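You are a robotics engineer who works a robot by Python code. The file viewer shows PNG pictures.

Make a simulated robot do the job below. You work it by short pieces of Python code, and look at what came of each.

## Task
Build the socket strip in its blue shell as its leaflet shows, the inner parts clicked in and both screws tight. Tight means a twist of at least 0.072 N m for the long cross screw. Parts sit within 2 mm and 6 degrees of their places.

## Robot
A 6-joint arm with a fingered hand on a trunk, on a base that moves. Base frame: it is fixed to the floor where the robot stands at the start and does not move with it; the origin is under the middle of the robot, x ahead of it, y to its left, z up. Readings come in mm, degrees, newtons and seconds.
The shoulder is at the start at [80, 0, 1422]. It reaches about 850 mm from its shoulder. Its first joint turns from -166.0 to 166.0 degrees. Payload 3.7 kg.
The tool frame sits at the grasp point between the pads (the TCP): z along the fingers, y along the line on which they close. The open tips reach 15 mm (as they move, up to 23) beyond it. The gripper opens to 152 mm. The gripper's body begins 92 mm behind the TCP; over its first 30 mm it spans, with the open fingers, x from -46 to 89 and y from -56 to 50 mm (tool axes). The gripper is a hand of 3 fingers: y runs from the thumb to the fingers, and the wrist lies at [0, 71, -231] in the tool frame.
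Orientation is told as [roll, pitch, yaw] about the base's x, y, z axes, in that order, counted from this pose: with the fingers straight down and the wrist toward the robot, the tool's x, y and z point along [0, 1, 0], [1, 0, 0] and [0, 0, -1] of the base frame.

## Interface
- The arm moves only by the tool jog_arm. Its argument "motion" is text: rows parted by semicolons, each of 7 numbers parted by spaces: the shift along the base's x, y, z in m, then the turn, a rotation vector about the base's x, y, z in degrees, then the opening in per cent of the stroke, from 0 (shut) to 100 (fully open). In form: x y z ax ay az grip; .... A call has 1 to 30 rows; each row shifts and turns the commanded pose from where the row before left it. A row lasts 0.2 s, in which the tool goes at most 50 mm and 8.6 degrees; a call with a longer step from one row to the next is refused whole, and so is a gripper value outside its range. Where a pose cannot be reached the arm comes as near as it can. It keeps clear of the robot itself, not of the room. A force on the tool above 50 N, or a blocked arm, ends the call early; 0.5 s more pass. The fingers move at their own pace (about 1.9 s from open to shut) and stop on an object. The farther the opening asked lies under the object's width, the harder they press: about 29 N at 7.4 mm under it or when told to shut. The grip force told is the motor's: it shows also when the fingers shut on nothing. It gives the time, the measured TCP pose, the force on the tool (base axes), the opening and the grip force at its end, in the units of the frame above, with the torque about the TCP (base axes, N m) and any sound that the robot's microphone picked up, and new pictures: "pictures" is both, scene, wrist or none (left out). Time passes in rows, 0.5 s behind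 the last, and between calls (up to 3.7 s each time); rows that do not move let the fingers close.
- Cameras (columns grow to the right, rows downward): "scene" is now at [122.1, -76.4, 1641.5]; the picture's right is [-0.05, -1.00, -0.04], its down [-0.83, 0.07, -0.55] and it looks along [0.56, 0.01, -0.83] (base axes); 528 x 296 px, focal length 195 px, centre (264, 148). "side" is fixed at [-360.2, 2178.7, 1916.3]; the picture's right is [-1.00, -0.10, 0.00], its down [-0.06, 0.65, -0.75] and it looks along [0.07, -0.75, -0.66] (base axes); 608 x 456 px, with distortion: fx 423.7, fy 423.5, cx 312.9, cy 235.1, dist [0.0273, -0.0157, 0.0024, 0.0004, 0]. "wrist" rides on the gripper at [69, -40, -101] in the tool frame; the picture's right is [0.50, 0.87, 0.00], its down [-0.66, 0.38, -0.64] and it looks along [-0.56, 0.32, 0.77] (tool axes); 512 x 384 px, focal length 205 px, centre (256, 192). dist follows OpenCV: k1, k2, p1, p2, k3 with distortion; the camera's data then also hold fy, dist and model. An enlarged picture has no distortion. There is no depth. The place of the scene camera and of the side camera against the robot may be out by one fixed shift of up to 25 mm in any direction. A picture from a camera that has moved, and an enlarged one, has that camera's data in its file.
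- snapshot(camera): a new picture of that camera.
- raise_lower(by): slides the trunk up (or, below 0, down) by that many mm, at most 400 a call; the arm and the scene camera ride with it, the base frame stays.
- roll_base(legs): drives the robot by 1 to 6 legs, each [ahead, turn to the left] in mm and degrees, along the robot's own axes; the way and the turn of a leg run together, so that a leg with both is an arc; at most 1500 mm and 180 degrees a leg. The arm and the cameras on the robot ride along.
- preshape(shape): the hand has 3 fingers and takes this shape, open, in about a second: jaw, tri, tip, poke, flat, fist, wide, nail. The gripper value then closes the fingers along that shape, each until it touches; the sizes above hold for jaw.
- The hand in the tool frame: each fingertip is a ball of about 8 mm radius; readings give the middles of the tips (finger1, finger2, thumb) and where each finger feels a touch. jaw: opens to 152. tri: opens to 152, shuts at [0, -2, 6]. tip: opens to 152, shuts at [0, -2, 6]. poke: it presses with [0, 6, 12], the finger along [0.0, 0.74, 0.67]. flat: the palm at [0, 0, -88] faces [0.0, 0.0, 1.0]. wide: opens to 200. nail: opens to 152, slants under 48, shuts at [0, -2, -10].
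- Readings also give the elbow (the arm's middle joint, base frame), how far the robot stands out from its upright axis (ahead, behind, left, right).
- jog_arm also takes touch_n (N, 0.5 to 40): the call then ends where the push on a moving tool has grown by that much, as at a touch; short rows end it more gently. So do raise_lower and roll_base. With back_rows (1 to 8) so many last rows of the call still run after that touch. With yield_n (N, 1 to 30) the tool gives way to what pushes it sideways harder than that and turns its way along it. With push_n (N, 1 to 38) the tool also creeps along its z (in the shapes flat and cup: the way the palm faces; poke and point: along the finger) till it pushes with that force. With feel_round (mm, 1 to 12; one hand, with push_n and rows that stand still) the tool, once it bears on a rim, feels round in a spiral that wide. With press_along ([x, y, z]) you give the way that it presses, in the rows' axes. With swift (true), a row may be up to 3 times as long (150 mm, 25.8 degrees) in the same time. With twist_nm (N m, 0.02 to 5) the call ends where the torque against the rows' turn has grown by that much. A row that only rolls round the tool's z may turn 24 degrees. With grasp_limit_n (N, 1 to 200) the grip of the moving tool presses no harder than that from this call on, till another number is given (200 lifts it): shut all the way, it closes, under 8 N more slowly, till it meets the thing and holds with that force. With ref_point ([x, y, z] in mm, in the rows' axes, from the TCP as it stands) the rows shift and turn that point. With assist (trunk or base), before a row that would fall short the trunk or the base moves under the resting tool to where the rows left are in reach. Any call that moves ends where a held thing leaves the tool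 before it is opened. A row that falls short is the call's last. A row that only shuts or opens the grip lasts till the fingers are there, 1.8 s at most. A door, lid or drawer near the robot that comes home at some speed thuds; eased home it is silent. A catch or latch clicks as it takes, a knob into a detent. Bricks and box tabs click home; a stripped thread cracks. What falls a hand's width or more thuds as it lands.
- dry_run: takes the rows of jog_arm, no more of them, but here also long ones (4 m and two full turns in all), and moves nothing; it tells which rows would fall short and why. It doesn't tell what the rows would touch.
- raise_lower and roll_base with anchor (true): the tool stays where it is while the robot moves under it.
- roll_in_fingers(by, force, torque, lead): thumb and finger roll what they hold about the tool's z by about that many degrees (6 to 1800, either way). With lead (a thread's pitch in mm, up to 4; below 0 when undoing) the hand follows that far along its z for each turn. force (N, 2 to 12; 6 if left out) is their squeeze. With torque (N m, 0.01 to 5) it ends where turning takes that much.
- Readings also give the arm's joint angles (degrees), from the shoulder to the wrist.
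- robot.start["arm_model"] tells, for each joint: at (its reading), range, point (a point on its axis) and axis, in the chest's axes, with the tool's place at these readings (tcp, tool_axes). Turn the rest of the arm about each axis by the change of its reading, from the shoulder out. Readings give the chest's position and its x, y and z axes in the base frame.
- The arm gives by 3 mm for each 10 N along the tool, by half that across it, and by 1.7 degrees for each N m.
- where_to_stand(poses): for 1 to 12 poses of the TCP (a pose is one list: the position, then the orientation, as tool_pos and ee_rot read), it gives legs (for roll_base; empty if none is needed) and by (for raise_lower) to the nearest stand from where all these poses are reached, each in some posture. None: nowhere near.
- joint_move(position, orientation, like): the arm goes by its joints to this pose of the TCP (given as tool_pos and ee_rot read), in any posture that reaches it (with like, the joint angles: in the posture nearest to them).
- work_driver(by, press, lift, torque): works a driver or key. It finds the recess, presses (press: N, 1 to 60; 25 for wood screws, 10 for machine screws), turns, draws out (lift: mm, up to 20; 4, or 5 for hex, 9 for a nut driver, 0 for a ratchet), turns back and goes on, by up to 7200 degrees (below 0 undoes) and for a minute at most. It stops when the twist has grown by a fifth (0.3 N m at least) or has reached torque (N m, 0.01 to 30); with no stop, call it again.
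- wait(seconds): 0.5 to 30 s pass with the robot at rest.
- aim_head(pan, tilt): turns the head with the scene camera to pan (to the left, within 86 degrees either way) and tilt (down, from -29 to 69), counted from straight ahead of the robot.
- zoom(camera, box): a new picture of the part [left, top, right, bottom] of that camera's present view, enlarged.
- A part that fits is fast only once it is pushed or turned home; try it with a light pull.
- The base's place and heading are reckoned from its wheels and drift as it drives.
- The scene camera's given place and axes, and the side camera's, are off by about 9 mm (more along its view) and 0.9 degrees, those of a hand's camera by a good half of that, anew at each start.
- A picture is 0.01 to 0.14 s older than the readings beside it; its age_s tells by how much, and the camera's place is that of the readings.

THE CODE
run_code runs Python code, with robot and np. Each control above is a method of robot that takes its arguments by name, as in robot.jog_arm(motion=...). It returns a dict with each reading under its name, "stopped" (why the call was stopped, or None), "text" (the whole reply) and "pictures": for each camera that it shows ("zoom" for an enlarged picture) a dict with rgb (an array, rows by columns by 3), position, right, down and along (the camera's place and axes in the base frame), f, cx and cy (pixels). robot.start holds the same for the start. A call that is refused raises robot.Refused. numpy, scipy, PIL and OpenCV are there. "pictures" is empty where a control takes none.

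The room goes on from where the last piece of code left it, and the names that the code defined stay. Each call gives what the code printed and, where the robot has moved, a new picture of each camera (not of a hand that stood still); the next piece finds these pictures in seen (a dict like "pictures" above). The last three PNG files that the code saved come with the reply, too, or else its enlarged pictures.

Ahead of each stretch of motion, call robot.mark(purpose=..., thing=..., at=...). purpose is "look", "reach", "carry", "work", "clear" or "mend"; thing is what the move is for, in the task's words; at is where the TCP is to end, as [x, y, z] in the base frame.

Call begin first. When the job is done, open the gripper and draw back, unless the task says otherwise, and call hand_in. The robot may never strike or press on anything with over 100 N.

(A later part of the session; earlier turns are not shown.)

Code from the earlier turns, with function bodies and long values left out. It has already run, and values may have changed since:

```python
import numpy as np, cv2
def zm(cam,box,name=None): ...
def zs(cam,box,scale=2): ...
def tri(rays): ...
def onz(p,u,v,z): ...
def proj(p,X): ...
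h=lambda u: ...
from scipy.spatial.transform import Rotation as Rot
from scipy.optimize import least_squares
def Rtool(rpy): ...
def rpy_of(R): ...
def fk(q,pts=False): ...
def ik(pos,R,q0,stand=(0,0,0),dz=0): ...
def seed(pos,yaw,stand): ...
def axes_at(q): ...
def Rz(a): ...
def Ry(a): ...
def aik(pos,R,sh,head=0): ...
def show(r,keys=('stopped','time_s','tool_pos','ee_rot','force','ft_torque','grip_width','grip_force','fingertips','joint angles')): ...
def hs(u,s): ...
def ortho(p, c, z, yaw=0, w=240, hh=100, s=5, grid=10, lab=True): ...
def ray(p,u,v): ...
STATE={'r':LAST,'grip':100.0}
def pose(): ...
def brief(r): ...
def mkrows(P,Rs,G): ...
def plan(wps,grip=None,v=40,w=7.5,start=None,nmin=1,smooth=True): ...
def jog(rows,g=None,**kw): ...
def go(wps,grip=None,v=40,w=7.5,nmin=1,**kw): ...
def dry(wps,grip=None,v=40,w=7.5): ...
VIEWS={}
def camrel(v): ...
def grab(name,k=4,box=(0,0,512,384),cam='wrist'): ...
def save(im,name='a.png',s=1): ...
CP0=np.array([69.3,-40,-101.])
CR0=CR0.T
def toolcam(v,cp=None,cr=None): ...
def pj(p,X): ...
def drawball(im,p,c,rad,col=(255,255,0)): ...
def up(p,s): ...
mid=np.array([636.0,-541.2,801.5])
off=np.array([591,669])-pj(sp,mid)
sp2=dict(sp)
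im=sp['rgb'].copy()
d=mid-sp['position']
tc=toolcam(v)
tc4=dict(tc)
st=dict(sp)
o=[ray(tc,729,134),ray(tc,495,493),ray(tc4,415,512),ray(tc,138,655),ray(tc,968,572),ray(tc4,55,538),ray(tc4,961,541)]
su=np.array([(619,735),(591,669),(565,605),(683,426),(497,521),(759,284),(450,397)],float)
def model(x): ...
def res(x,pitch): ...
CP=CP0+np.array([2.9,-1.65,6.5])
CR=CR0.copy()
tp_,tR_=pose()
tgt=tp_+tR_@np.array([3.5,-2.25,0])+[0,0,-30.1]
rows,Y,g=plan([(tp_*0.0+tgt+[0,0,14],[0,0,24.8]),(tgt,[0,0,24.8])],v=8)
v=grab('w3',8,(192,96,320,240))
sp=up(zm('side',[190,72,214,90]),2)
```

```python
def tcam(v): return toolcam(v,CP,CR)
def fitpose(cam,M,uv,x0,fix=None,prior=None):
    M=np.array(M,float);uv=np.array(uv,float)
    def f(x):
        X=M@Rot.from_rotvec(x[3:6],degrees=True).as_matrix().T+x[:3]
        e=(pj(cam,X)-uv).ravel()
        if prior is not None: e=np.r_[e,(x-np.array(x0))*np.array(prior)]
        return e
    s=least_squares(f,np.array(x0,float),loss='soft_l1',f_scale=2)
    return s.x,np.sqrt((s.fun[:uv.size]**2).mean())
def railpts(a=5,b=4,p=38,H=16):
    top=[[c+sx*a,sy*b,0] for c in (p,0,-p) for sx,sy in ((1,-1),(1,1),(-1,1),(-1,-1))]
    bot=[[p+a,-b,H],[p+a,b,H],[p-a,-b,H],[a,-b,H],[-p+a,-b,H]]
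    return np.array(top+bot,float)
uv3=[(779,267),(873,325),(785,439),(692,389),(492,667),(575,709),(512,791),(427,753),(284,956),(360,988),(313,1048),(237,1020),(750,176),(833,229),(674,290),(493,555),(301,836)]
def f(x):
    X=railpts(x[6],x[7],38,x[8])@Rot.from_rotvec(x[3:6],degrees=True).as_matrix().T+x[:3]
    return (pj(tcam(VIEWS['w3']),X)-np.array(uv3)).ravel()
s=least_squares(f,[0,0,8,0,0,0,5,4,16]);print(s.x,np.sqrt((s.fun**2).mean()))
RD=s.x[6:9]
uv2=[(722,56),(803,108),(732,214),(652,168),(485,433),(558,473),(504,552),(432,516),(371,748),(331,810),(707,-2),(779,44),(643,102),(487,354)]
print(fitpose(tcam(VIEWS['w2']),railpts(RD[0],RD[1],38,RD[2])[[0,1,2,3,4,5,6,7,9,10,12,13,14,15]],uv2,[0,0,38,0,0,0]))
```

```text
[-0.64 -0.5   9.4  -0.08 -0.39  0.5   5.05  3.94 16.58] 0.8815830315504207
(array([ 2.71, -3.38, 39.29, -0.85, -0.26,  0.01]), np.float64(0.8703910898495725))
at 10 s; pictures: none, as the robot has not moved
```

```python
def row(d=(0,0,0),rv=(0,0,0),g=None):
    g=STATE['grip'] if g is None else g
    return '%.6f %.6f %.6f %.4f %.4f %.4f %.2f'%(*(np.array(d,float)/1000),*rv,g)
tp_,tR_=pose()
d=tR_@np.array([-0.6,0.9,1.7])
r=jog([row(d),row(g=0),row(g=0),row(g=0)],grasp_limit_n=6)
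v=grab('w4',8,(192,96,320,240));save(v['rgb'])
```

```text
time_s: 11.9
tool_pos: [633.9, -538.2, 802.5]
ee_rot: [-0.2, -0.1, 25.2]
force: [0.1, 0.0, 0.0]
mean force: [-0.15, -0.24, -0.09]
ft_torque: [0.0, -0.02, 0.01]
grip_width: 6.8
grip_force: 6.0
fingertips: [[10.5, 5.4, 5.9], [-10.2, 5.9, 5.9], [-0.2, -9.5, 6.4]]
touch: [[5.0, 5.6, 6.3], [-5.2, 6.2, 6.3], [-0.6, -3.5, 6.8]]
joint angles: [48.3, 31.1, 0.0, 40.8, -38.2, -86.0, -66.1]
joints allow a turn about the tool's z of: [20.0, -90.0]
at 12 s; pictures: scene, wrist, side, a.png
```

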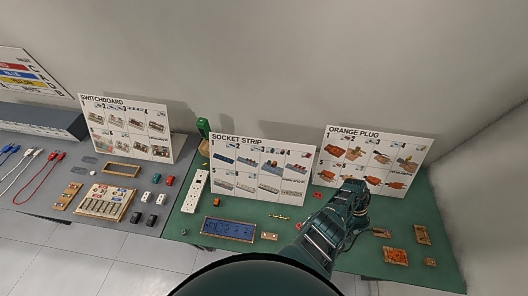

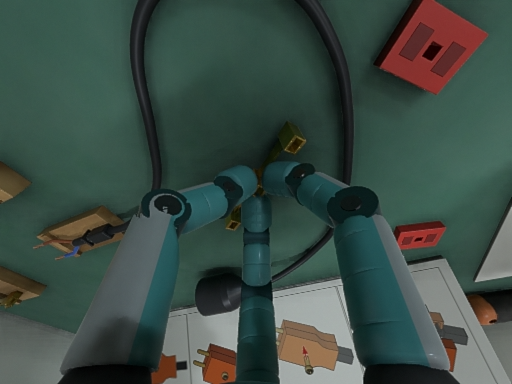

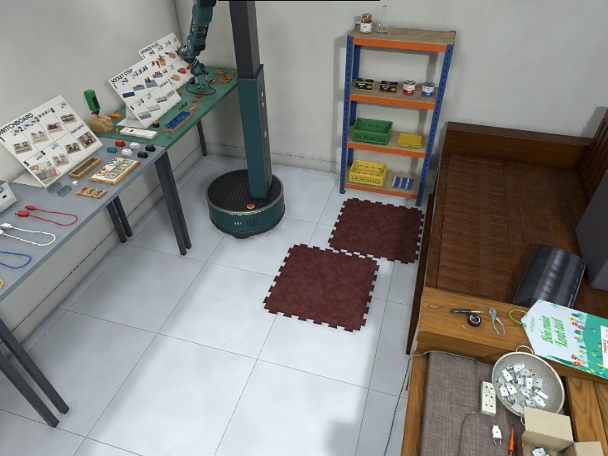

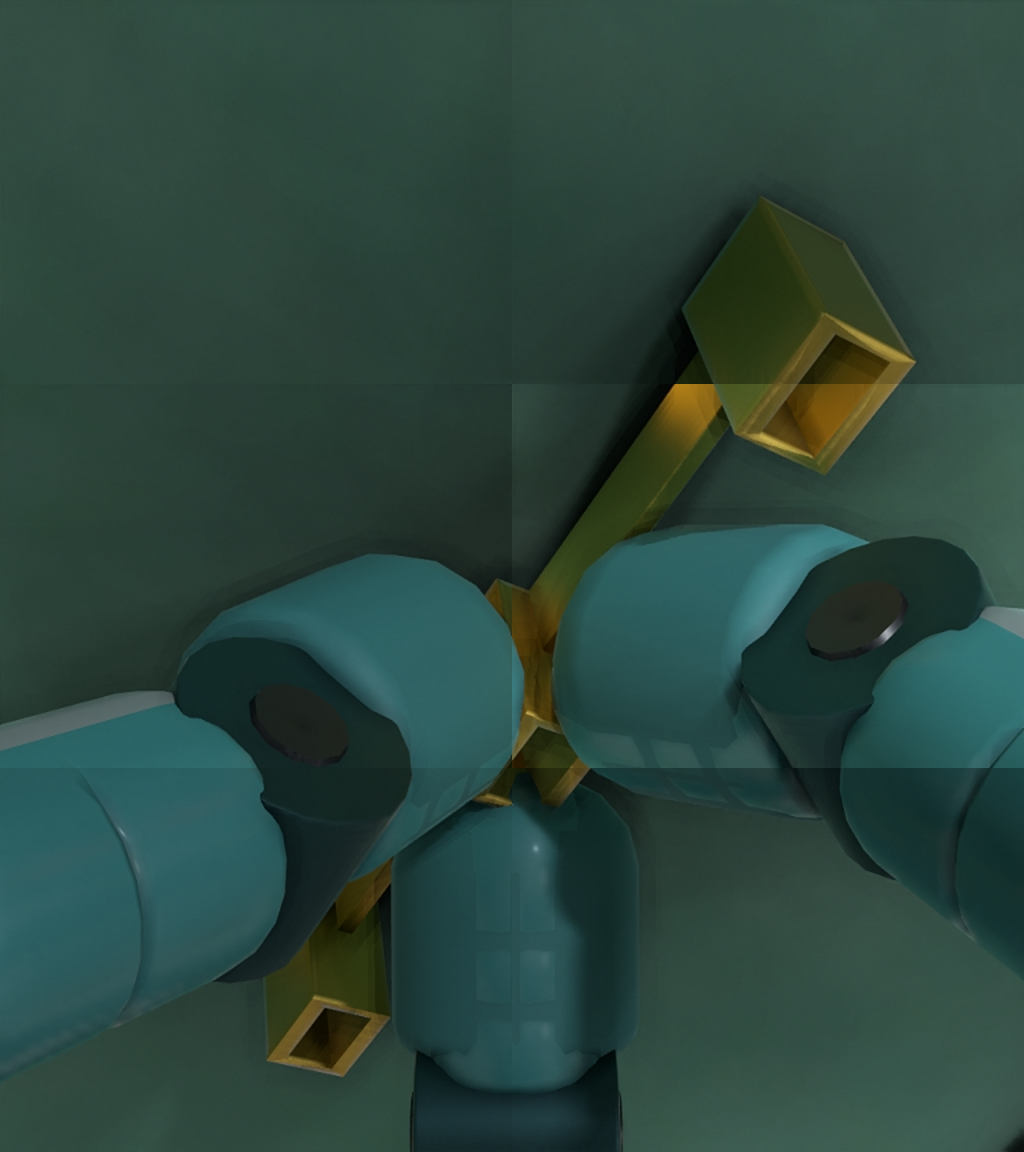

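```python
RM=railpts(5,4,38,16.5)
uv4=[(823,312),(916,361),(826,474),(734,432),(314,994),(391,1018),(345,1077),(267,1060),(763,197),(844,242),(682,310),(499,579),(527,711)]
x4,e=fitpose(tcam(VIEWS['w4']),RM[[0,1,2,3,8,9,10,11,12,13,14,15,4]],uv4,[0,0,8,0,0,0]);print(x4,e)
sp=up(zm('side',[190,72,214,90]),2);save(sp['rgb'],'b.png')
```

```text
[-0.38  2.63  6.25  9.2   0.    0.09] 1.2370072984076155
at 12 s; pictures: b.png
```

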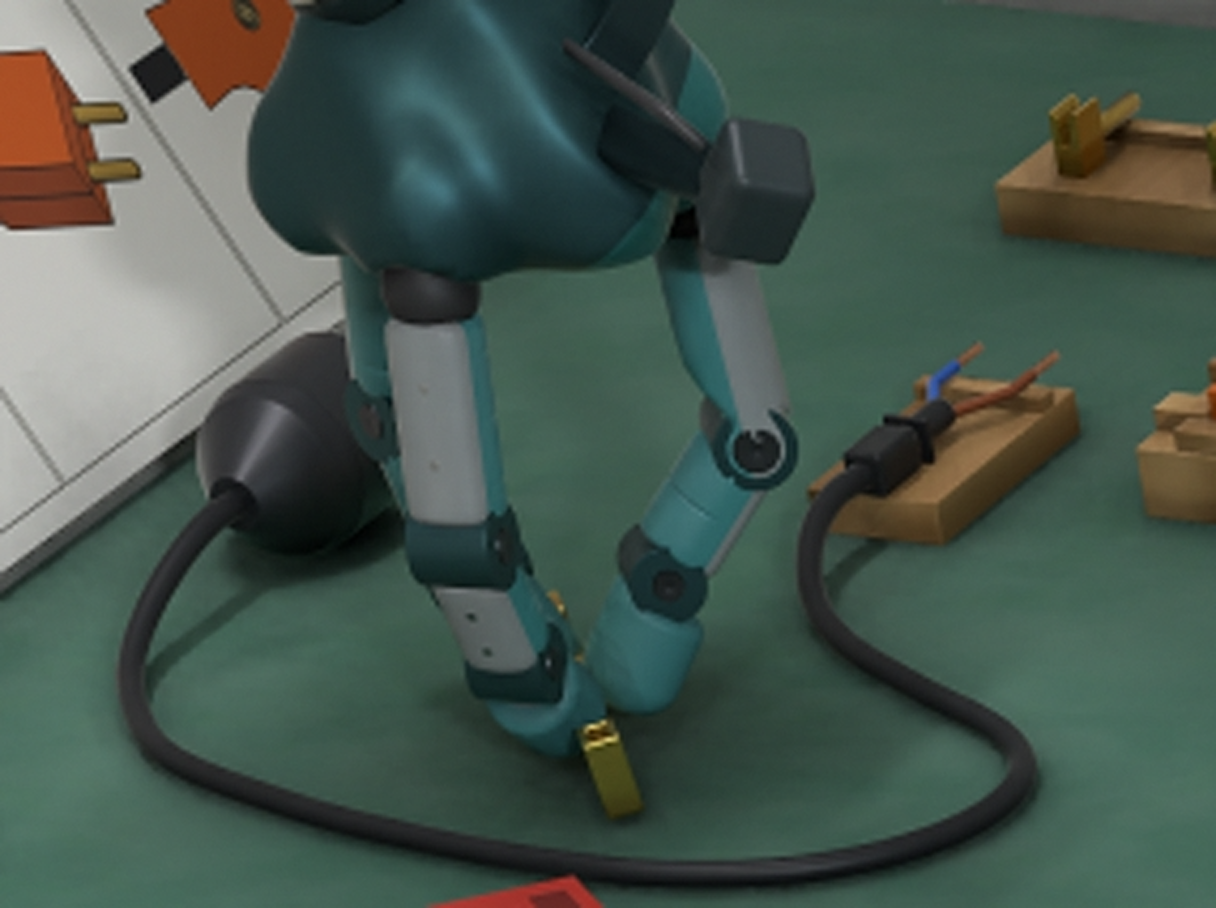

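```python
def Rrail(yaw,x):  # tool orientation that sets a held part (rotation vector x in the tool) upright at that yaw
    return Rtool([0,0,yaw])@Rot.from_rotvec(x,degrees=True).as_matrix().T
e=rpy_of(Rrail(167.3,x4[3:]));print(e)
robot.mark(purpose='carry',thing='brass rail',at=[646,-89,820])
tp_,tR_=pose()
wps=[(tp_+[0,0,45],[0,0,27]),([636,-400,875],[3,0,72]),([645,-100,872],e)]
rows,Y,g=plan(wps,v=34,w=7.8)
lift=[row((0,0,4)),row((0,0,8))]
rows2,Y,g=plan(wps,v=34,w=7.8,start=(tp_+[0,0,12],tR_))
rows=lift+rows2;print(len(rows),robot.dry_run(motion='; '.join(rows))['text'])
for y in Y[::3]: print(y,aik(y[:3],Rtool(y[3:]),(406,-174,1421))[0].round())
```

```text
[ -0.01  -9.2  167.39]
23 every row is in reach
fingertips at the last pose, as now bent (base frame): [[636.0, -110.0, 868.0], [641.0, -89.0, 868.0], [653.0, -103.0, 865.0]]
[ 633.9 -538.2  814.5   -0.2   -0.1   25.2] [ 49.  29.   0.  48. -38. -90. -69.]
[ 634.41 -504.5   854.21    0.73    0.     37.97] [ 45.  19.   0.  73. -40. -97. -87.]
[ 635.45 -436.22  867.79    2.21    0.     60.21] [  37.    7.    0.   93.  -40.  -95. -103.]
[ 636.98 -367.26  874.67    2.67   -1.     82.41] [  27.   -3.    0.  106.  -37.  -91. -115.]
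[ 639.07 -297.54  873.98    1.97   -3.14  104.58] [  16.  -10.    0.  114.  -32.  -85. -124.]
[ 641.17 -227.82  873.28    1.27   -5.28  126.75] [   3.  -15.    0.  118.  -27.  -81. -132.]
[ 643.26 -158.1   872.58    0.57   -7.41  148.92] [ -11.  -15.    0.  119.  -22.  -79. -139.]
[ 645.   -100.    872.     -0.01   -9.2   167.39] [ -21.  -13.    0.  117.  -17.  -79. -146.]
at 12 s; pictures: scene, wrist, side
```

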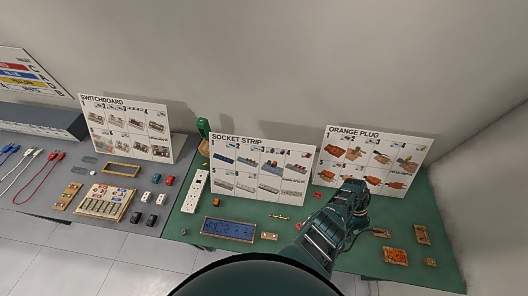

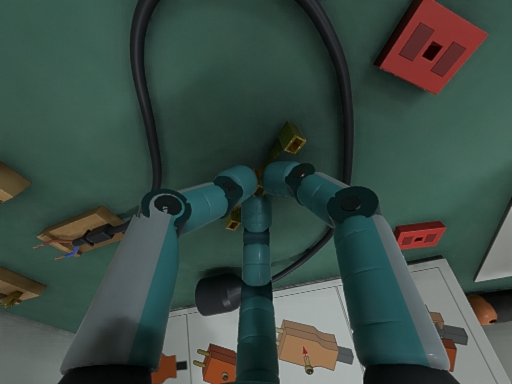

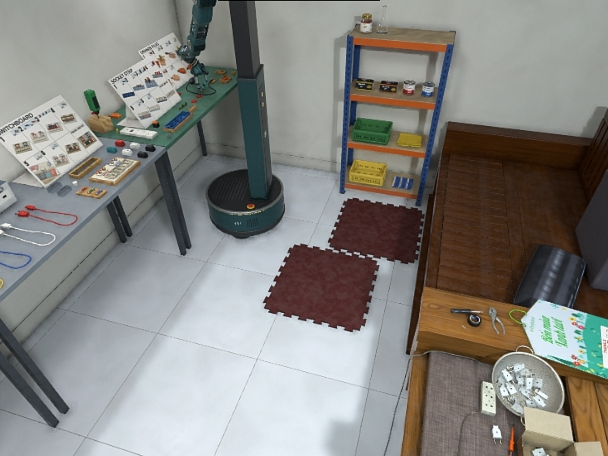

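```python
wps=[(tp_+[0,0,45],[0,0,27]),([636,-400,875],[0,-3,72]),([645,-100,872],e)]
rows2,Y,g=plan(wps,v=34,w=7.8,start=(tp_+[0,0,12],tR_))
r=jog(lift+rows2+[row()])
v=grab('s1',4,(128,0,384,288));save(v['rgb']);print(camrel(v)[0])
```

```text
time_s: 17.2
tool_pos: [645.1, -100.6, 873.3]
ee_rot: [0.2, -9.3, 167.0]
force: [0.4, 0.2, -0.7]
ft_torque: [-0.03, 0.01, -0.02]
grip_width: 6.1
grip_force: 5.7
fingertips: [[10.5, 5.4, 5.9], [-10.2, 5.9, 5.9], [-0.2, -9.5, 6.4]]
touch: [[5.9, 6.3, 5.8], [-6.8, 6.5, 6.2], [0.0, -2.4, 7.0]]
joint angles: [-21.8, -12.1, 0.0, 116.7, -17.2, -79.1, -146.4]
joints allow a turn about the tool's z of: [60.0, -20.0]
[  68.51  -40.87 -102.21]
at 17 s; pictures: scene, wrist, side, a.png
```

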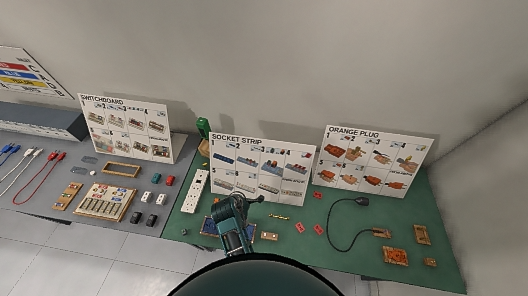

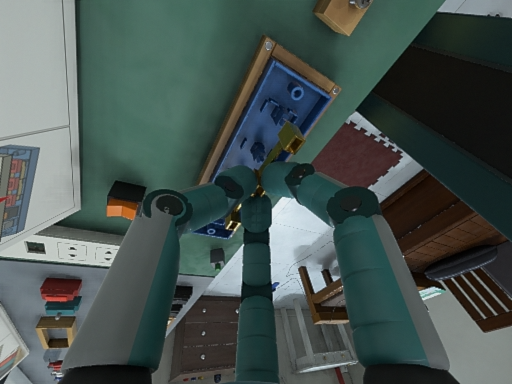

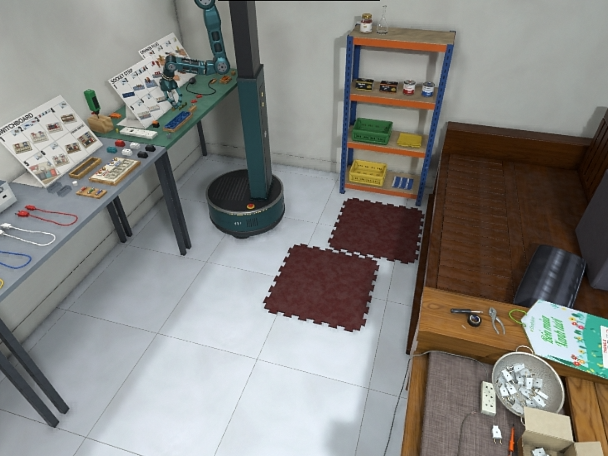

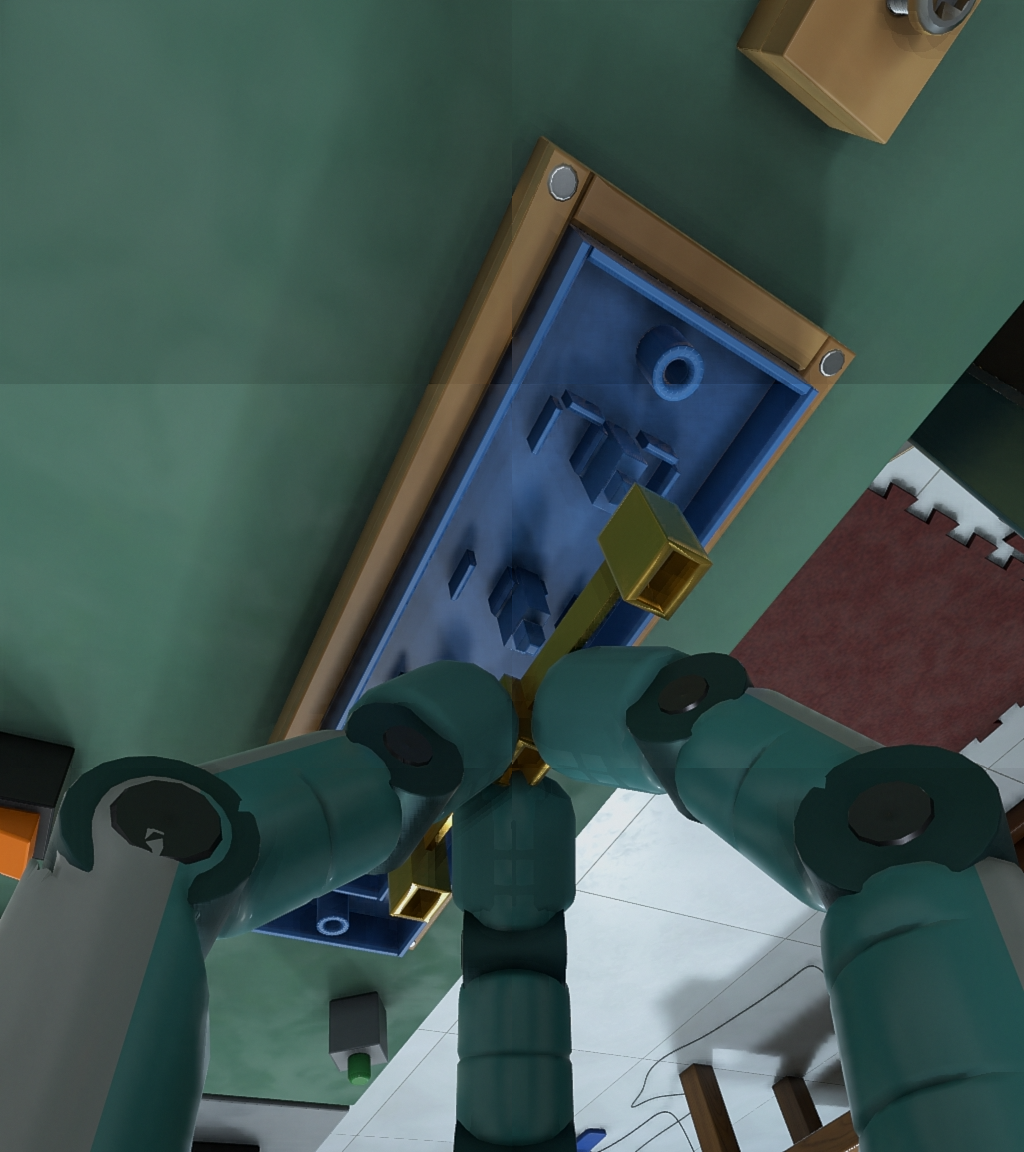

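```python
v=grab('s1z',8,(224,36,352,180));im=np.clip(v['rgb']*1.5,0,255).astype(np.uint8);save(im)
v=grab('s1y',8,(176,196,240,244));im=np.clip(v['rgb']*1.5,0,255).astype(np.uint8);save(im,'b.png')
```

```text
at 17 s; pictures: a.png, b.png
```

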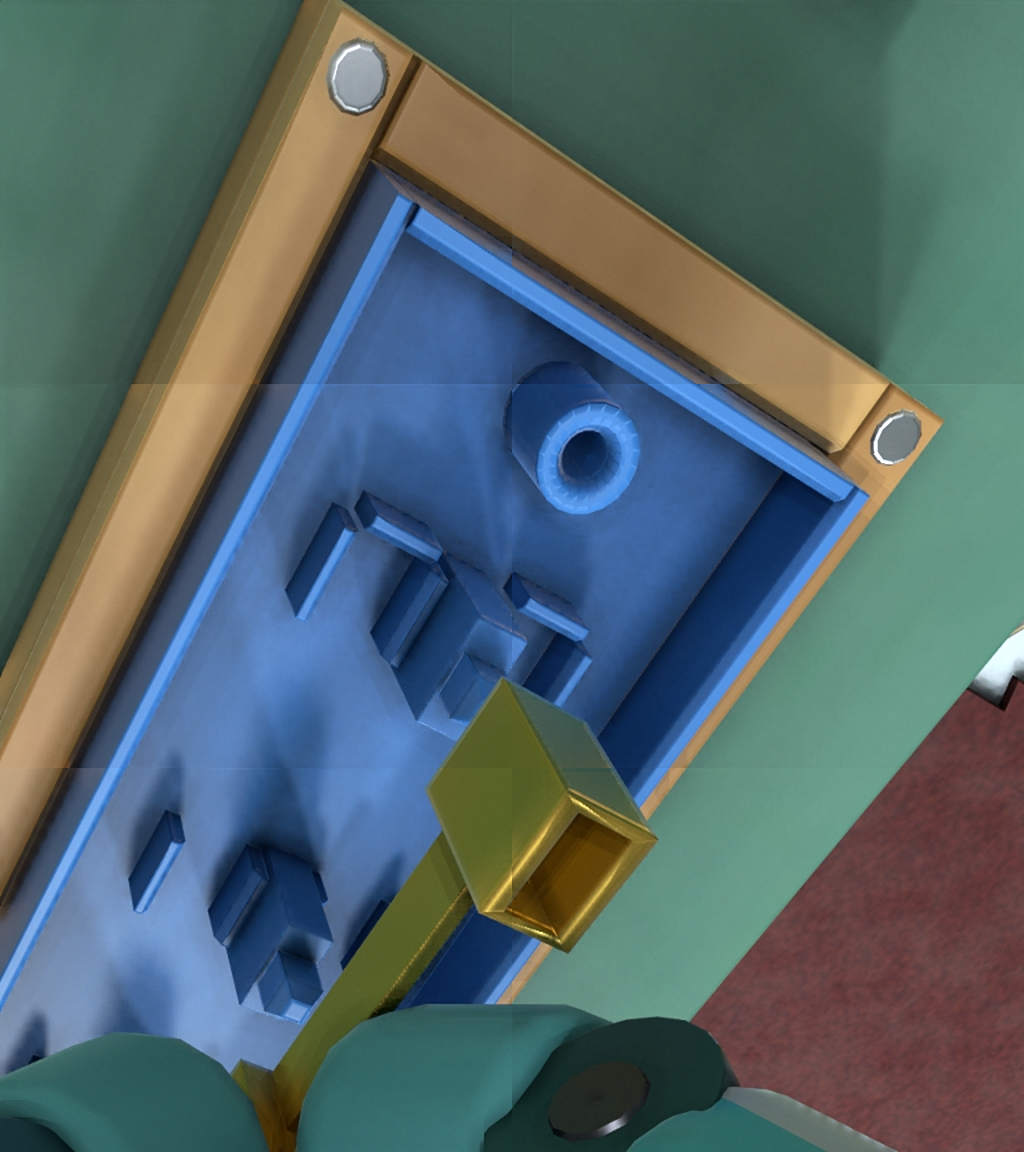

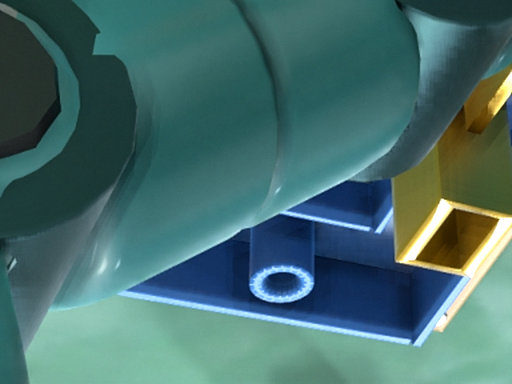

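```python
def wcam(v):
    d=dict(v);d['position']=v['tp']+v['tR']@CP;d['right'],d['down'],d['along']=(v['tR']@CR).T;return d
SP=dict(L=103.5,W=28,xb=93.5,zb=0,x2=31.5,to=15.8,tl=5,zf=-12.5,th=6,pa=6,pb=3.3,zs=5,ti=4.9,ex=45.5,e1=13.5,e0=5.5,nx=108,ny=33,nz=-10,tt=1.5)
def S(expr,sp=None): return np.array(eval(expr,{},SP if sp is None else sp),float)
def shellR(y): return Rz(y-90)   # columns: X along to the right, Y to the far side
OBS1=[('s1z','L,W,0',399,195),('s1z','L,-W,0',870,494),('s1y','-L,-W,0',418,345),('s1z','xb,0,zb',588.5,458.5),('s1y','-xb,0,zb',281.5,283),
('s1z','nx,ny,nz',358,76),('s1z','nx,-ny,nz',896,437),('s1','-nx,-ny,nz',413,943),
('s1z','x2+38+tl,to,zf',333,503),('s1z','x2+38-tl,to,zf',286,592),('s1z','x2+38+tl,to,zf+th',344,528),('s1z','x2+38-tl,to,zf+th',298,616),
('s1z','x2+tl,to,zf',167,811),('s1z','x2-tl,to,zf',129,876),('s1z','x2+tl,to,zf+th',172,840),('s1z','x2-tl,to,zf+th',136,910),
('s1z','x2+38+tl,to-tt,zf',347,510),('s1z','x2+tl,to-tt,zf',179,815),
('s1z','x2+pa,pb,zs',291,921),('s1z','x2+pa,-pb,zs',332,940),('s1z','x2-pa,pb,zs',240,1004),
('s1z','x2+38+pa,pb,zs',479,616),('s1z','x2+38+pa,-pb,zs',527,640),('s1z','x2+38-pa,pb,zs',418,719),
('s1z','x2+38+tl,ti,zf',414,558),('s1z','x2+38-tl,ti,zf',371,634),('s1z','x2+tl,ti,zf',248,843),('s1z','x2-tl,ti,zf',209,911),
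('s1z','x2+ex,e1,zf',366,491),('s1z','x2+ex,e0,zf',432,530),('s1z','x2+ex,-e0,zf',515,572),('s1z','x2+ex,-e1,zf',573,607),('s1z','x2+ex-tt,e1,zf',356,500),('s1z','x2+ex-tt,-e0,zf',504,586)]
def fitshell(OBS,x0,free,groups,tiltw=4):
    # groups: view name -> index of a small pose offset
    ng=max(groups.values())+1
    def unpack(x):
        sp=dict(SP);sp.update(dict(zip(free,x[6*ng:])));return x[:6*ng].reshape(ng,6),sp
    def f(x):
        ps,sp=unpack(x);e=[]
        for nm,ex,u,v_ in OBS:
            p=ps[groups[nm]];R=Rot.from_euler('xy',p[4:6],degrees=True).as_matrix()@shellR(p[3])
            c=wcam(VIEWS[nm]);e+=list((pj(c,R@S(ex,sp)+p[:3])-[u,v_])*1640/c['f'])
        e+=list(ps[:,4:6].ravel()*tiltw)
        e+=[(sp[k]-SP[k])*0.3 for k in free]
        return np.array(e)
    s=least_squares(f,np.r_[np.tile(x0,ng),[SP[k] for k in free]],loss='soft_l1',f_scale=2)
    ps,sp=unpack(s.x);return ps,sp,s.fun[:2*len(OBS)].reshape(-1,2)
ps,sp_,e=fitshell(OBS1,[644,-56,806,-12.6,0,0],list(SP),{'s1':0,'s1z':0,'s1y':0})
print(ps);print({k:round(float(v),2) for k,v in sp_.items()});print(np.sqrt((e**2).mean()));print(e.T.round(0))
```

```text
[[633.66 -55.38 803.13 -11.55   0.42   0.28]]
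{'L': 102.42, 'W': 27.9, 'xb': 92.52, 'zb': 0.03, 'x2': 32.38, 'to': 15.91, 'tl': 4.92, 'zf': -12.23, 'th': 6.61, 'pa': 5.9, 'pb': 2.82, 'zs': 4.24, 'ti': 5.25, 'ex': 45.37, 'e1': 13.63, 'e0': 5.27, 'nx': 107.34, 'ny': 32.96, 'nz': -9.93, 'tt': 1.54}
2.087712411536199
[[  1.  -2.   2.   0.   0.  -0.   1. -10.   0.   0.   1.  -2.  -0.   1.   1.  -1.  -1.  -0.  -0.   2.   1.   1.  -1.  -2.   5.  -0.  -1.  -0.  -2.
   -0.  -2.   1.   1.   1.]
 [ -1.   1.   1.  -0.  -0.   0.   0.  -1.   1.  -1.   0.   1.  -0.   3.   0.  -1.   1.   1.   1.  -1.  -2.   1.   1.   1.  -8.  -1.   2.  -1.   0.
   -2.   0.  -1.   6.  -1.]]
at 17 s; pictures: none, as the robot has not moved
```

```python
SP=sp_;SP['ti']=4.8
def fitmulti(obs,x0,camf=tcam,prior=None):
    def f(x):
        R=Rot.from_rotvec(x[3:6],degrees=True).as_matrix()
        e=np.concatenate([(pj(camf(VIEWS[nm]),R@np.array(M,float)+x[:3])-[u,v_])*1640/VIEWS[nm]['f'] for nm,M,u,v_ in obs])
        return e if prior is None else np.r_[e,(x-np.array(x0))*prior]
    s=least_squares(f,np.array(x0,float),loss='soft_l1',f_scale=2);return s.x,s.fun[:2*len(obs)].reshape(-1,2)
obs=[('s1z',RM[0],567,792),('s1z',RM[1],659,839),('s1z',RM[2],568,954),('s1z',RM[3],478,912),('s1z',RM[12],504,677),('s1z',RM[13],587,721),('s1z',RM[14],427,790),('s1z',RM[15],241,1060),
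('s1y',RM[8],442,198),('s1y',RM[10],473,277),('s1y',RM[11],395,262)]
xr,e=fitmulti(obs,x4);print(xr,np.sqrt((e**2).mean()))
def shellT(p): return Rot.from_euler('xy',p[4:6],degrees=True).as_matrix()@shellR(p[3]),p[:3]
RS,PS=shellT(ps[0])
def place_pose(RS,PS,local,Rl,xp):
    """tool pose that puts the held part's origin at shell point 'local' with axes Rl (in shell axes)"""
    Rw=RS@Rl; Rt=Rw@Rot.from_rotvec(xp[3:6],degrees=True).as_matrix().T
    return RS@np.array(local,float)+PS-Rt@xp[:3],Rt
RLfar=np.diag([1,-1,-1.])
p,Rt=place_pose(RS,PS,[SP['x2'],9.55,SP['zf']+16.5+12],RLfar,xr);print(p,rpy_of(Rt))
r=go([(p+[0,0,24],rpy_of(Rt)),(p,rpy_of(Rt))],v=14,touch_n=3)
v=grab('s2z',8,(224,36,352,180));im=np.clip(v['rgb']*1.5,0,255).astype(np.uint8);save(im)
v=grab('s2y',8,(176,196,304,292));im=np.clip(v['rgb']*1.5,0,255).astype(np.uint8);save(im,'b.png')
```

```text
[-0.38  2.62  6.19  9.53 -0.07  0.03] 0.723657984773499
[640.1  -90.26 824.77] [ -0.3   -9.89 168.54]
time_s: 19.7
tool_pos: [641.4, -89.4, 823.0]
ee_rot: [-0.1, -9.9, 168.6]
force: [0.0, 0.3, 0.1]
ft_torque: [0.02, 0.0, -0.03]
grip_width: 5.8
grip_force: 4.1
fingertips: [[10.5, 5.4, 5.9], [-10.2, 5.9, 5.9], [-0.2, -9.5, 6.4]]
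touch: [[5.3, 5.8, 5.6], [-5.4, 6.9, 5.1], [-0.1, -3.6, 7.1]]
joint angles: [-23.8, -12.2, 0.0, 105.9, -17.7, -69.2, -142.5]
joints allow a turn about the tool's z of: [70.0, -20.0]
at 20 s; pictures: scene, wrist, side, a.png, b.png
```

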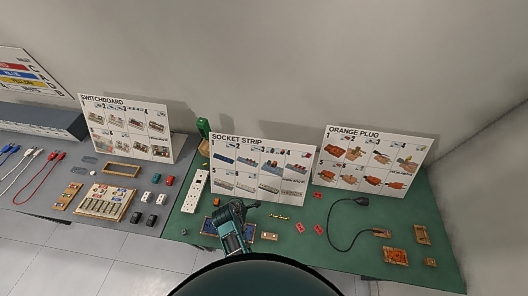

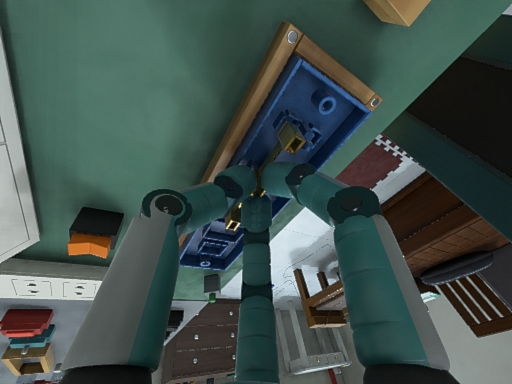

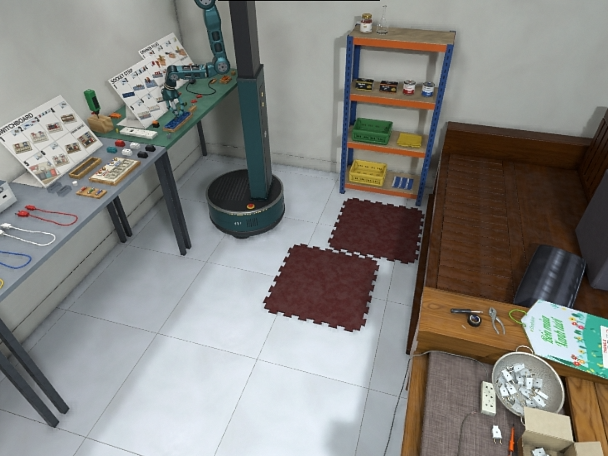

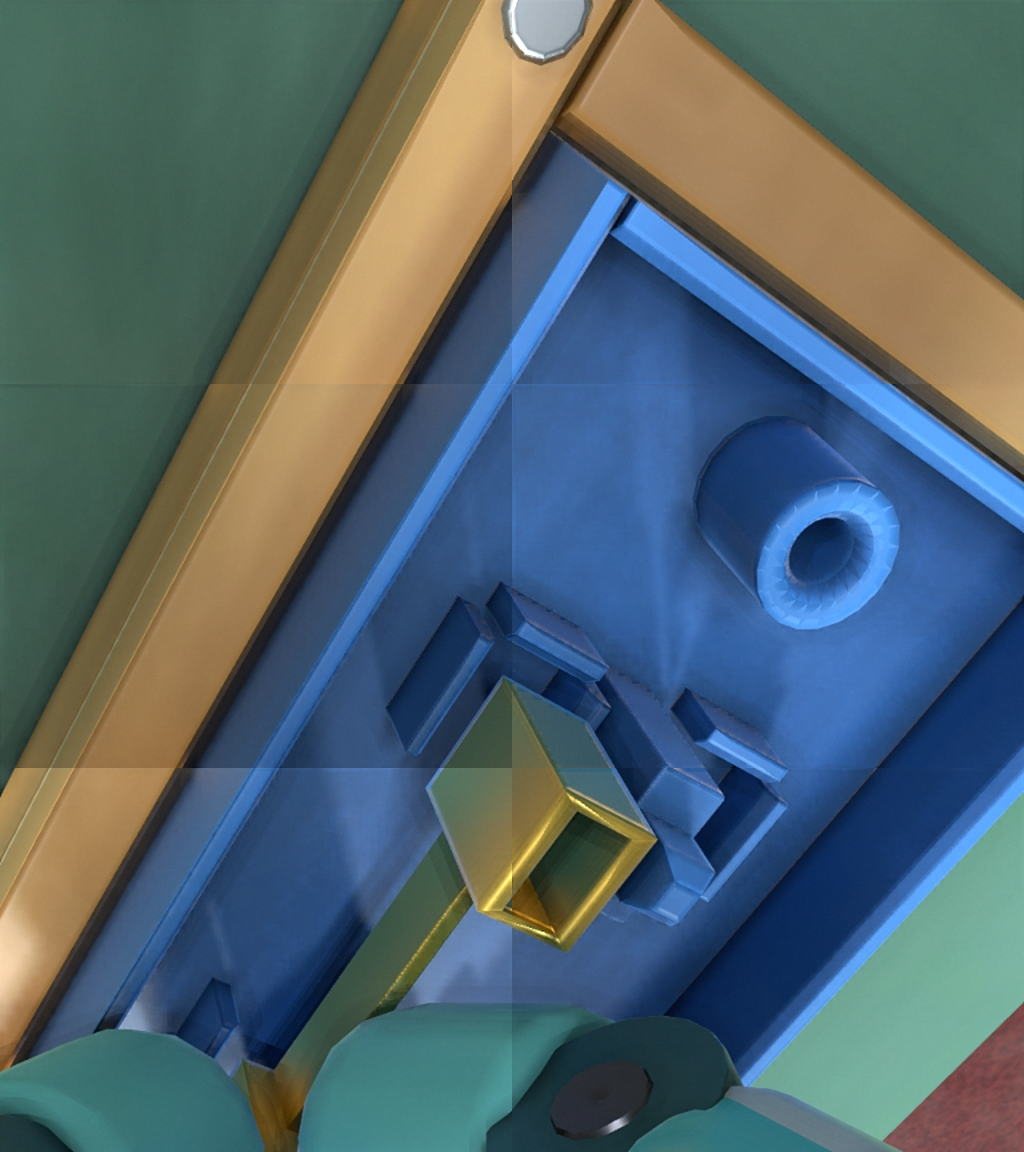

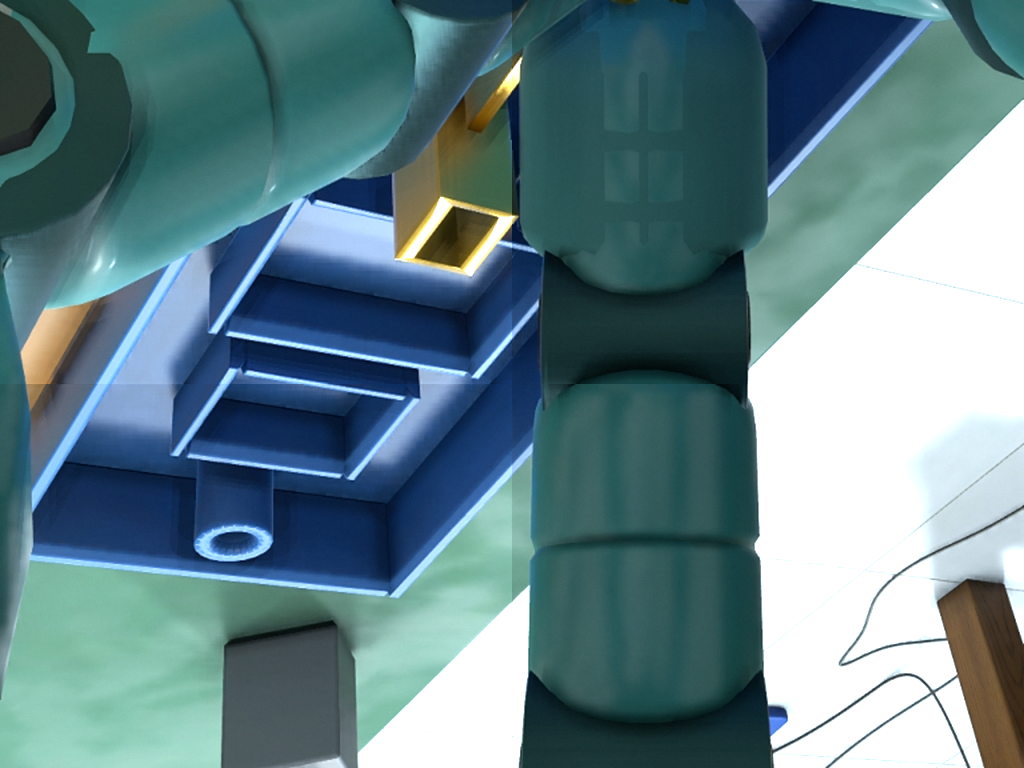

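```python
SP['wt']=1.7
OBS2=[('s2z','L,W,0',611,179),('s2z','xb,0,zb',828.5,554.5),('s2y','-xb,0,zb',233.5,543),('s2y','-L,-W,0',392,598),('s2y','-L+wt,-W+wt,zf',387,503),
('s2z','x2+38+tl,to,zf',459,596),('s2z','x2+38-tl,to,zf',387,709),('s2z','x2+38+tl,to,zf+th',480,637),('s2z','x2+38-tl,to,zf+th',406,752),('s2z','x2+38+tl,to-tt,zf',476,607),
('s2z','x2+ex,e1,zf',501,582),('s2z','x2+ex-tt,e1,zf',486,603),('s2z','x2+ex,e0,zf',586,637),('s2z','x2+ex,-e0,zf',687,688),('s2z','x2+ex-tt,-e0,zf',671,708),
('s2z','x2+38+pa,pb,zs',666,766),('s2z','x2+38+pa,-pb,zs',724,799),('s2z','x2+tl,to,zf',213,979),('s2z','x2+tl,to-tt,zf',229,983)]
OBS1=[o for o in OBS1 if o[1] not in('-nx,-ny,nz','x2+38+tl,ti,zf','x2+ex-tt,e1,zf')]
ps,sp_,e=fitshell(OBS1+OBS2,[634,-55,803,-11.6,0,0],list(SP),{'s1':0,'s1z':0,'s1y':0,'s2z':1,'s2y':1})
print(ps);print({k:round(float(v),2) for k,v in sp_.items()});print(np.sqrt((e**2).mean()));print(e.T.round(0))
SP=sp_
RS,PS=shellT(ps[1])
def inshell(xp,RS,PS,v=None):
    tp,tR=pose() if v is None else (v['tp'],v['tR'])
    X=tp+tR@xp[:3];R=tR@Rot.from_rotvec(xp[3:6],degrees=True).as_matrix()
    return RS.T@(X-PS),RS.T@R
l,Rl=inshell(xr,RS,PS);print(l,Rot.from_matrix(Rl@RLfar.T).as_rotvec(degrees=True),'bottom over floor',l[2]-16.5-SP['zf'])
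```

```text
[[633.77 -55.27 803.32 -11.51   0.23   0.31]
 [634.15 -55.18 803.64 -11.38   0.12   0.18]]
{'L': 102.6, 'W': 27.84, 'xb': 92.7, 'zb': -0.12, 'x2': 32.61, 'to': 15.91, 'tl': 4.96, 'zf': -12.44, 'th': 6.83, 'pa': 5.85, 'pb': 2.84, 'zs': 4.15, 'ti': 5.17, 'ex': 45.26, 'e1': 13.63, 'e0': 5.21, 'nx': 107.45, 'ny': 32.85, 'nz': -10.26, 'tt': 1.68, 'wt': 2.55}
1.2155944040108597
[[ 1. -1.  0.  0. -0. -0.  0.  0. -0.  1. -2. -0.  1.  1. -2.  0.  1. -1.  2.  0.  1. -0. -1.  0.  0.  0. -2. -0. -3.  1. -1. -0.  1. -1.  4. -3.
  -1. -0.  0. -1.  0. -1.  1.  0. -1.  1.  0.  0. -0.  0.]
 [-1.  1.  1. -0. -0.  0. -0. -0. -2.  0.  1. -1.  3.  0.  0. -0.  0.  1. -0. -2.  1.  1.  0. -1.  1. -1.  1. -1.  0. -1.  0.  0.  1. -1. -1.  2.
   1. -0.  0. -1. -0.  2.  0. -5.  1. -1.  0. -2. -0.  2.]]
[31.71 10.17 13.79] [-0.17  0.09 -0.07] bottom over floor 9.733960065401762
at 20 s; pictures: none, as the robot has not moved
```

```python
def shift_between(a,b,box):
    l,t,r_,b_=box
    ga=cv2.cvtColor(a[t:b_,l:r_],cv2.COLOR_RGB2GRAY).astype(np.float32);gb=cv2.cvtColor(b[t:b_,l:r_],cv2.COLOR_RGB2GRAY).astype(np.float32)
    return np.array(cv2.phaseCorrelate(ga,gb,cv2.createHanningWindow(ga.shape[::-1],cv2.CV_32F))[0])
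v=grab('tmp',8,(288,84,352,132));print(v['position'],VIEWS['s2z']['position'])
print(shift_between(VIEWS['s2z']['rgb'][384:768,512:1024],v['rgb'],(0,0,512,384)))
```

```text
[ 682.9 -170.2  916.7] [ 682.9 -170.2  916.7]
[0.   0.01]
at 20 s; pictures: 119_zoom.png
```

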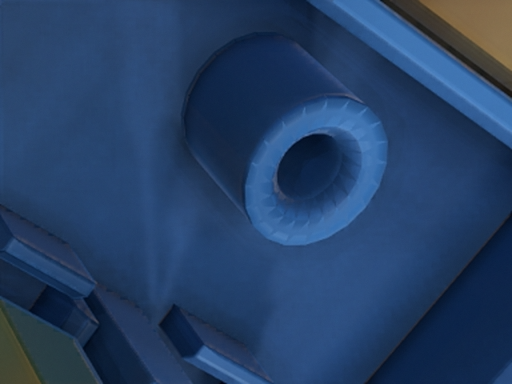

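```python
def gmag(im):
    g=np.log(cv2.GaussianBlur(im.astype(np.float32),(0,0),1.2)+12)
    gx=cv2.Sobel(g,cv2.CV_32F,1,0);gy=cv2.Sobel(g,cv2.CV_32F,0,1)
    return np.sqrt(np.sqrt((gx**2+gy**2).sum(2)))
def track(OBS,mp,RS,PS,half=22,srch=24,thr=0.6):
    """follow picked shell points from old views into new ones (mp: old name -> new name)"""
    out=[];G={}
    for nm,ex,u,v_ in OBS:
        if nm not in mp: continue
        a,b=VIEWS[nm],VIEWS[mp[nm]]
        for k in (nm,mp[nm]):
            if k not in G: G[k]=gmag(VIEWS[k]['rgb'])
        X=RS@S(ex)+PS
        ua=pj(wcam(a),X);ub=pj(wcam(b),X)+np.array([u,v_])-ua
        # local affine map from the horizontal plane
        J=lambda c:np.c_[pj(c,X+[1,0,0])-pj(c,X),pj(c,X+[0,1,0])-pj(c,X)]
        Af=J(wcam(a))@np.linalg.inv(J(wcam(b)))
        M=np.c_[Af,np.array([u,v_])-Af@[half,half]]
        T=cv2.warpAffine(G[nm],M,(2*half+1,2*half+1),flags=cv2.INTER_LINEAR|cv2.WARP_INVERSE_MAP,borderMode=cv2.BORDER_REPLICATE)
        H,W_=G[mp[nm]].shape
        if not(half<ub[0]<W_-half and half<ub[1]<H-half): continue
        n=2*(half+srch)+1;I=cv2.getRectSubPix(G[mp[nm]],(n,n),(float(ub[0]),float(ub[1])))
        c=cv2.matchTemplate(I,T,cv2.TM_CCOEFF_NORMED);_,mx,_,(j,i)=cv2.minMaxLoc(c)
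        if mx<thr or j in(0,2*srch) or i in(0,2*srch): continue
        dx=0.5*(c[i,j-1]-c[i,j+1])/(c[i,j-1]-2*c[i,j]+c[i,j+1]);dy=0.5*(c[i-1,j]-c[i+1,j])/(c[i-1,j]-2*c[i,j]+c[i+1,j])
        out.append((mp[nm],ex,ub[0]+j+dx-srch,ub[1]+i+dy-srch))
    return out
def refit(OBS,x0,tiltw=4):
    ps,_,e=fitshell(OBS,x0,[],{o[0]:0 for o in OBS},tiltw);print('shell',ps[0],'n',len(OBS),'rms',np.sqrt((e**2).mean()).round(2),'med',np.median(np.abs(e)).round(2));return ps[0]
PSH=ps[1]
d=RS@np.array([0.9,-0.62,-2.2])
r=jog([row(d/2),row(d/2),row()],touch_n=2.5)
grab('s3z',8,(224,36,352,180));grab('s3y',8,(176,196,304,292))
O3=track(OBS2,{'s2z':'s3z','s2y':'s3y'},RS,PS);p3=refit(O3,PSH)
l,Rl=inshell(xr,*shellT(p3));print(l,Rot.from_matrix(Rl@RLfar.T).as_rotvec(degrees=True),'bottom over floor',l[2]-16.5-SP['zf'])
save(np.clip(VIEWS['s3z']['rgb']*1.5,0,255).astype(np.uint8))
```

```text
time_s: 20.8
tool_pos: [640.4, -90.3, 821.4]
ee_rot: [-0.1, -9.9, 168.6]
force: [-0.2, 0.1, 0.2]
ft_torque: [0.0, 0.03, 0.01]
grip_width: 5.8
grip_force: 4.1
fingertips: [[11.4, 6.9, 6.3], [-10.2, 5.9, 5.9], [-0.2, -9.5, 6.4]]
touch: [[5.0, 5.9, 5.5], [-4.9, 6.6, 6.1], [0.1, -2.3, 7.4]]
joint angles: [-23.6, -12.4, 0.0, 105.7, -17.7, -68.7, -142.5]
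joints allow a turn about the tool's z of: [80.0, -20.0]
shell [634.35 -55.21 803.86 -11.39   0.08   0.21] n 18 rms 1.74 med 0.86
[32.81  9.17 11.95] [-0.15  0.13 -0.07] bottom over floor 7.893798877513877
at 21 s; pictures: scene, wrist, side, a.png
```

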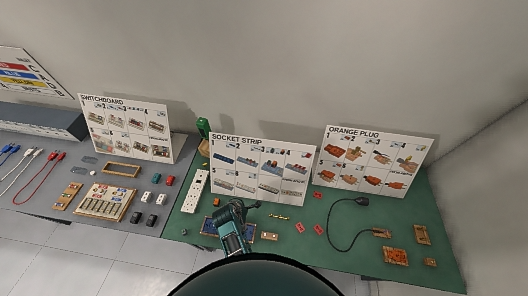

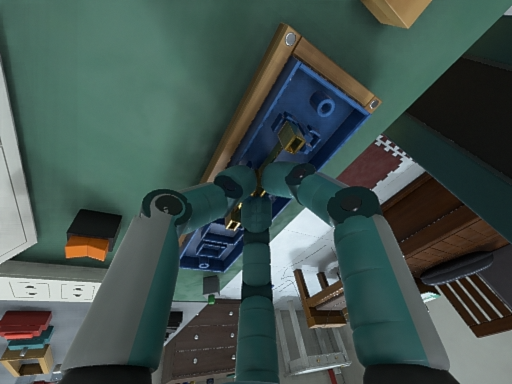

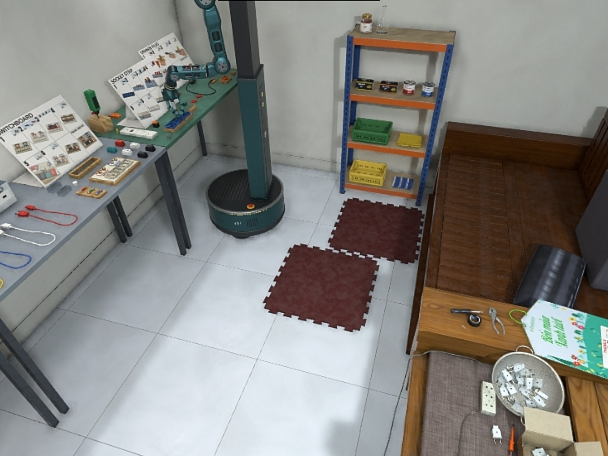

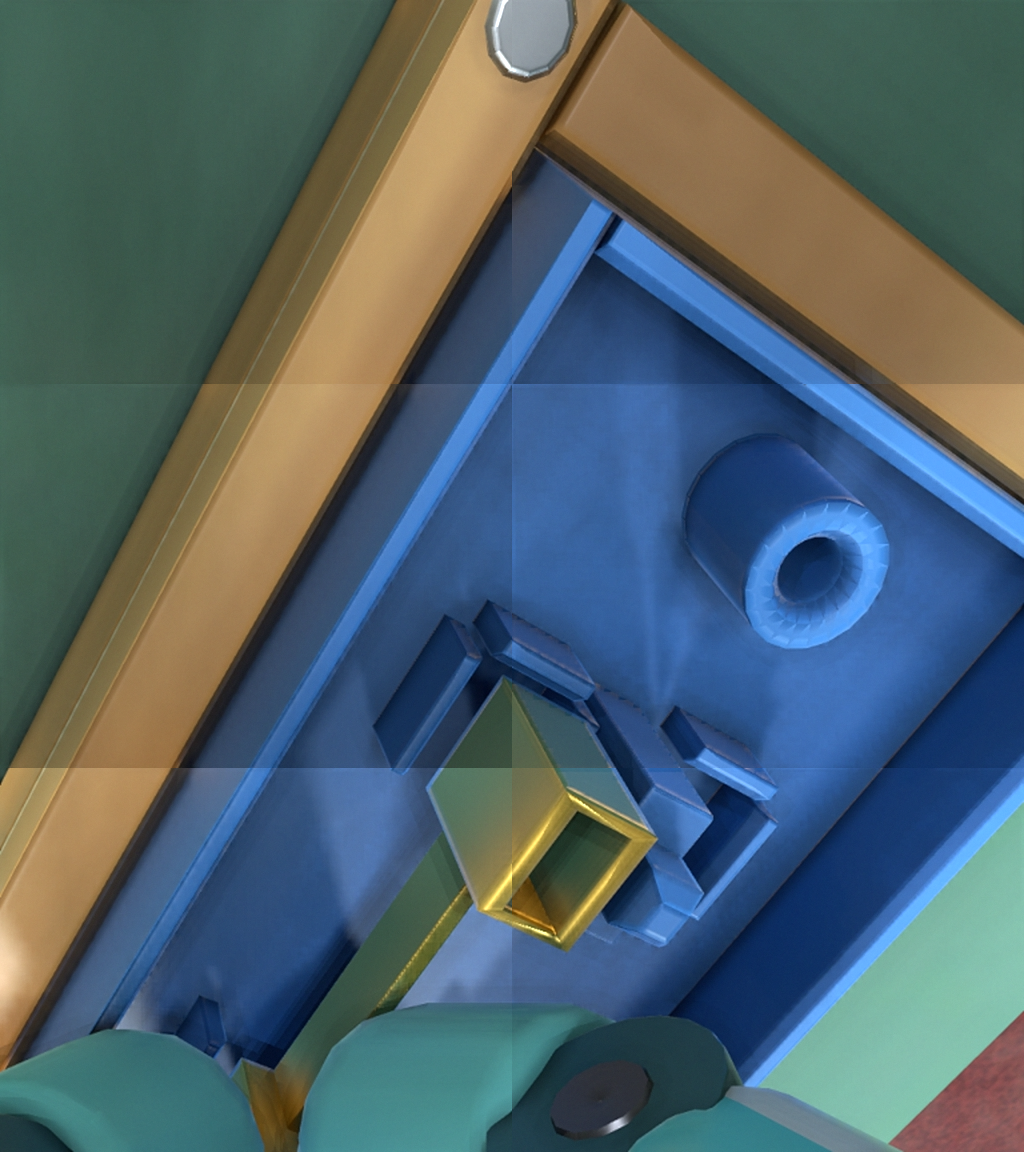

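```python
d=RS@np.array([-0.2,0.35,-3.6])
r=jog([row(d/3)]*3+[row()],touch_n=2.0)
grab('s4z',8,(224,36,352,180));grab('s4y',8,(176,196,304,292))
O4=track(OBS2,{'s2z':'s4z','s2y':'s4y'},RS,PS);p4=refit(O4,PSH)
l,Rl=inshell(xr,*shellT(p4));print(l,Rot.from_matrix(Rl@RLfar.T).as_rotvec(degrees=True),'bottom over floor',l[2]-16.5-SP['zf'])
save(np.clip(VIEWS['s4z']['rgb']*1.5,0,255).astype(np.uint8))
```

```text
time_s: 22.1
tool_pos: [640.3, -90.8, 818.6]
ee_rot: [-0.1, -9.9, 168.6]
force: [-0.7, 0.4, 0.3]
ft_torque: [0.0, -0.02, 0.02]
grip_width: 6.2
grip_force: 4.4
fingertips: [[11.4, 6.9, 6.3], [-10.2, 5.9, 5.9], [-0.2, -9.5, 6.4]]
touch: [[5.1, 5.6, 5.5], [-6.2, 5.8, 6.8], [-0.1, -3.9, 7.0]]
joint angles: [-23.7, -12.3, 0.0, 104.9, -17.8, -68.1, -142.3]
joints allow a turn about the tool's z of: [80.0, -20.0]
shell [634.03 -55.8  804.28 -11.42   0.09   0.22] n 19 rms 1.91 med 0.99
[32.67  9.4   8.74] [-0.14  0.12 -0.03] bottom over floor 4.683644755805794
at 22 s; pictures: scene, wrist, side, a.png
```

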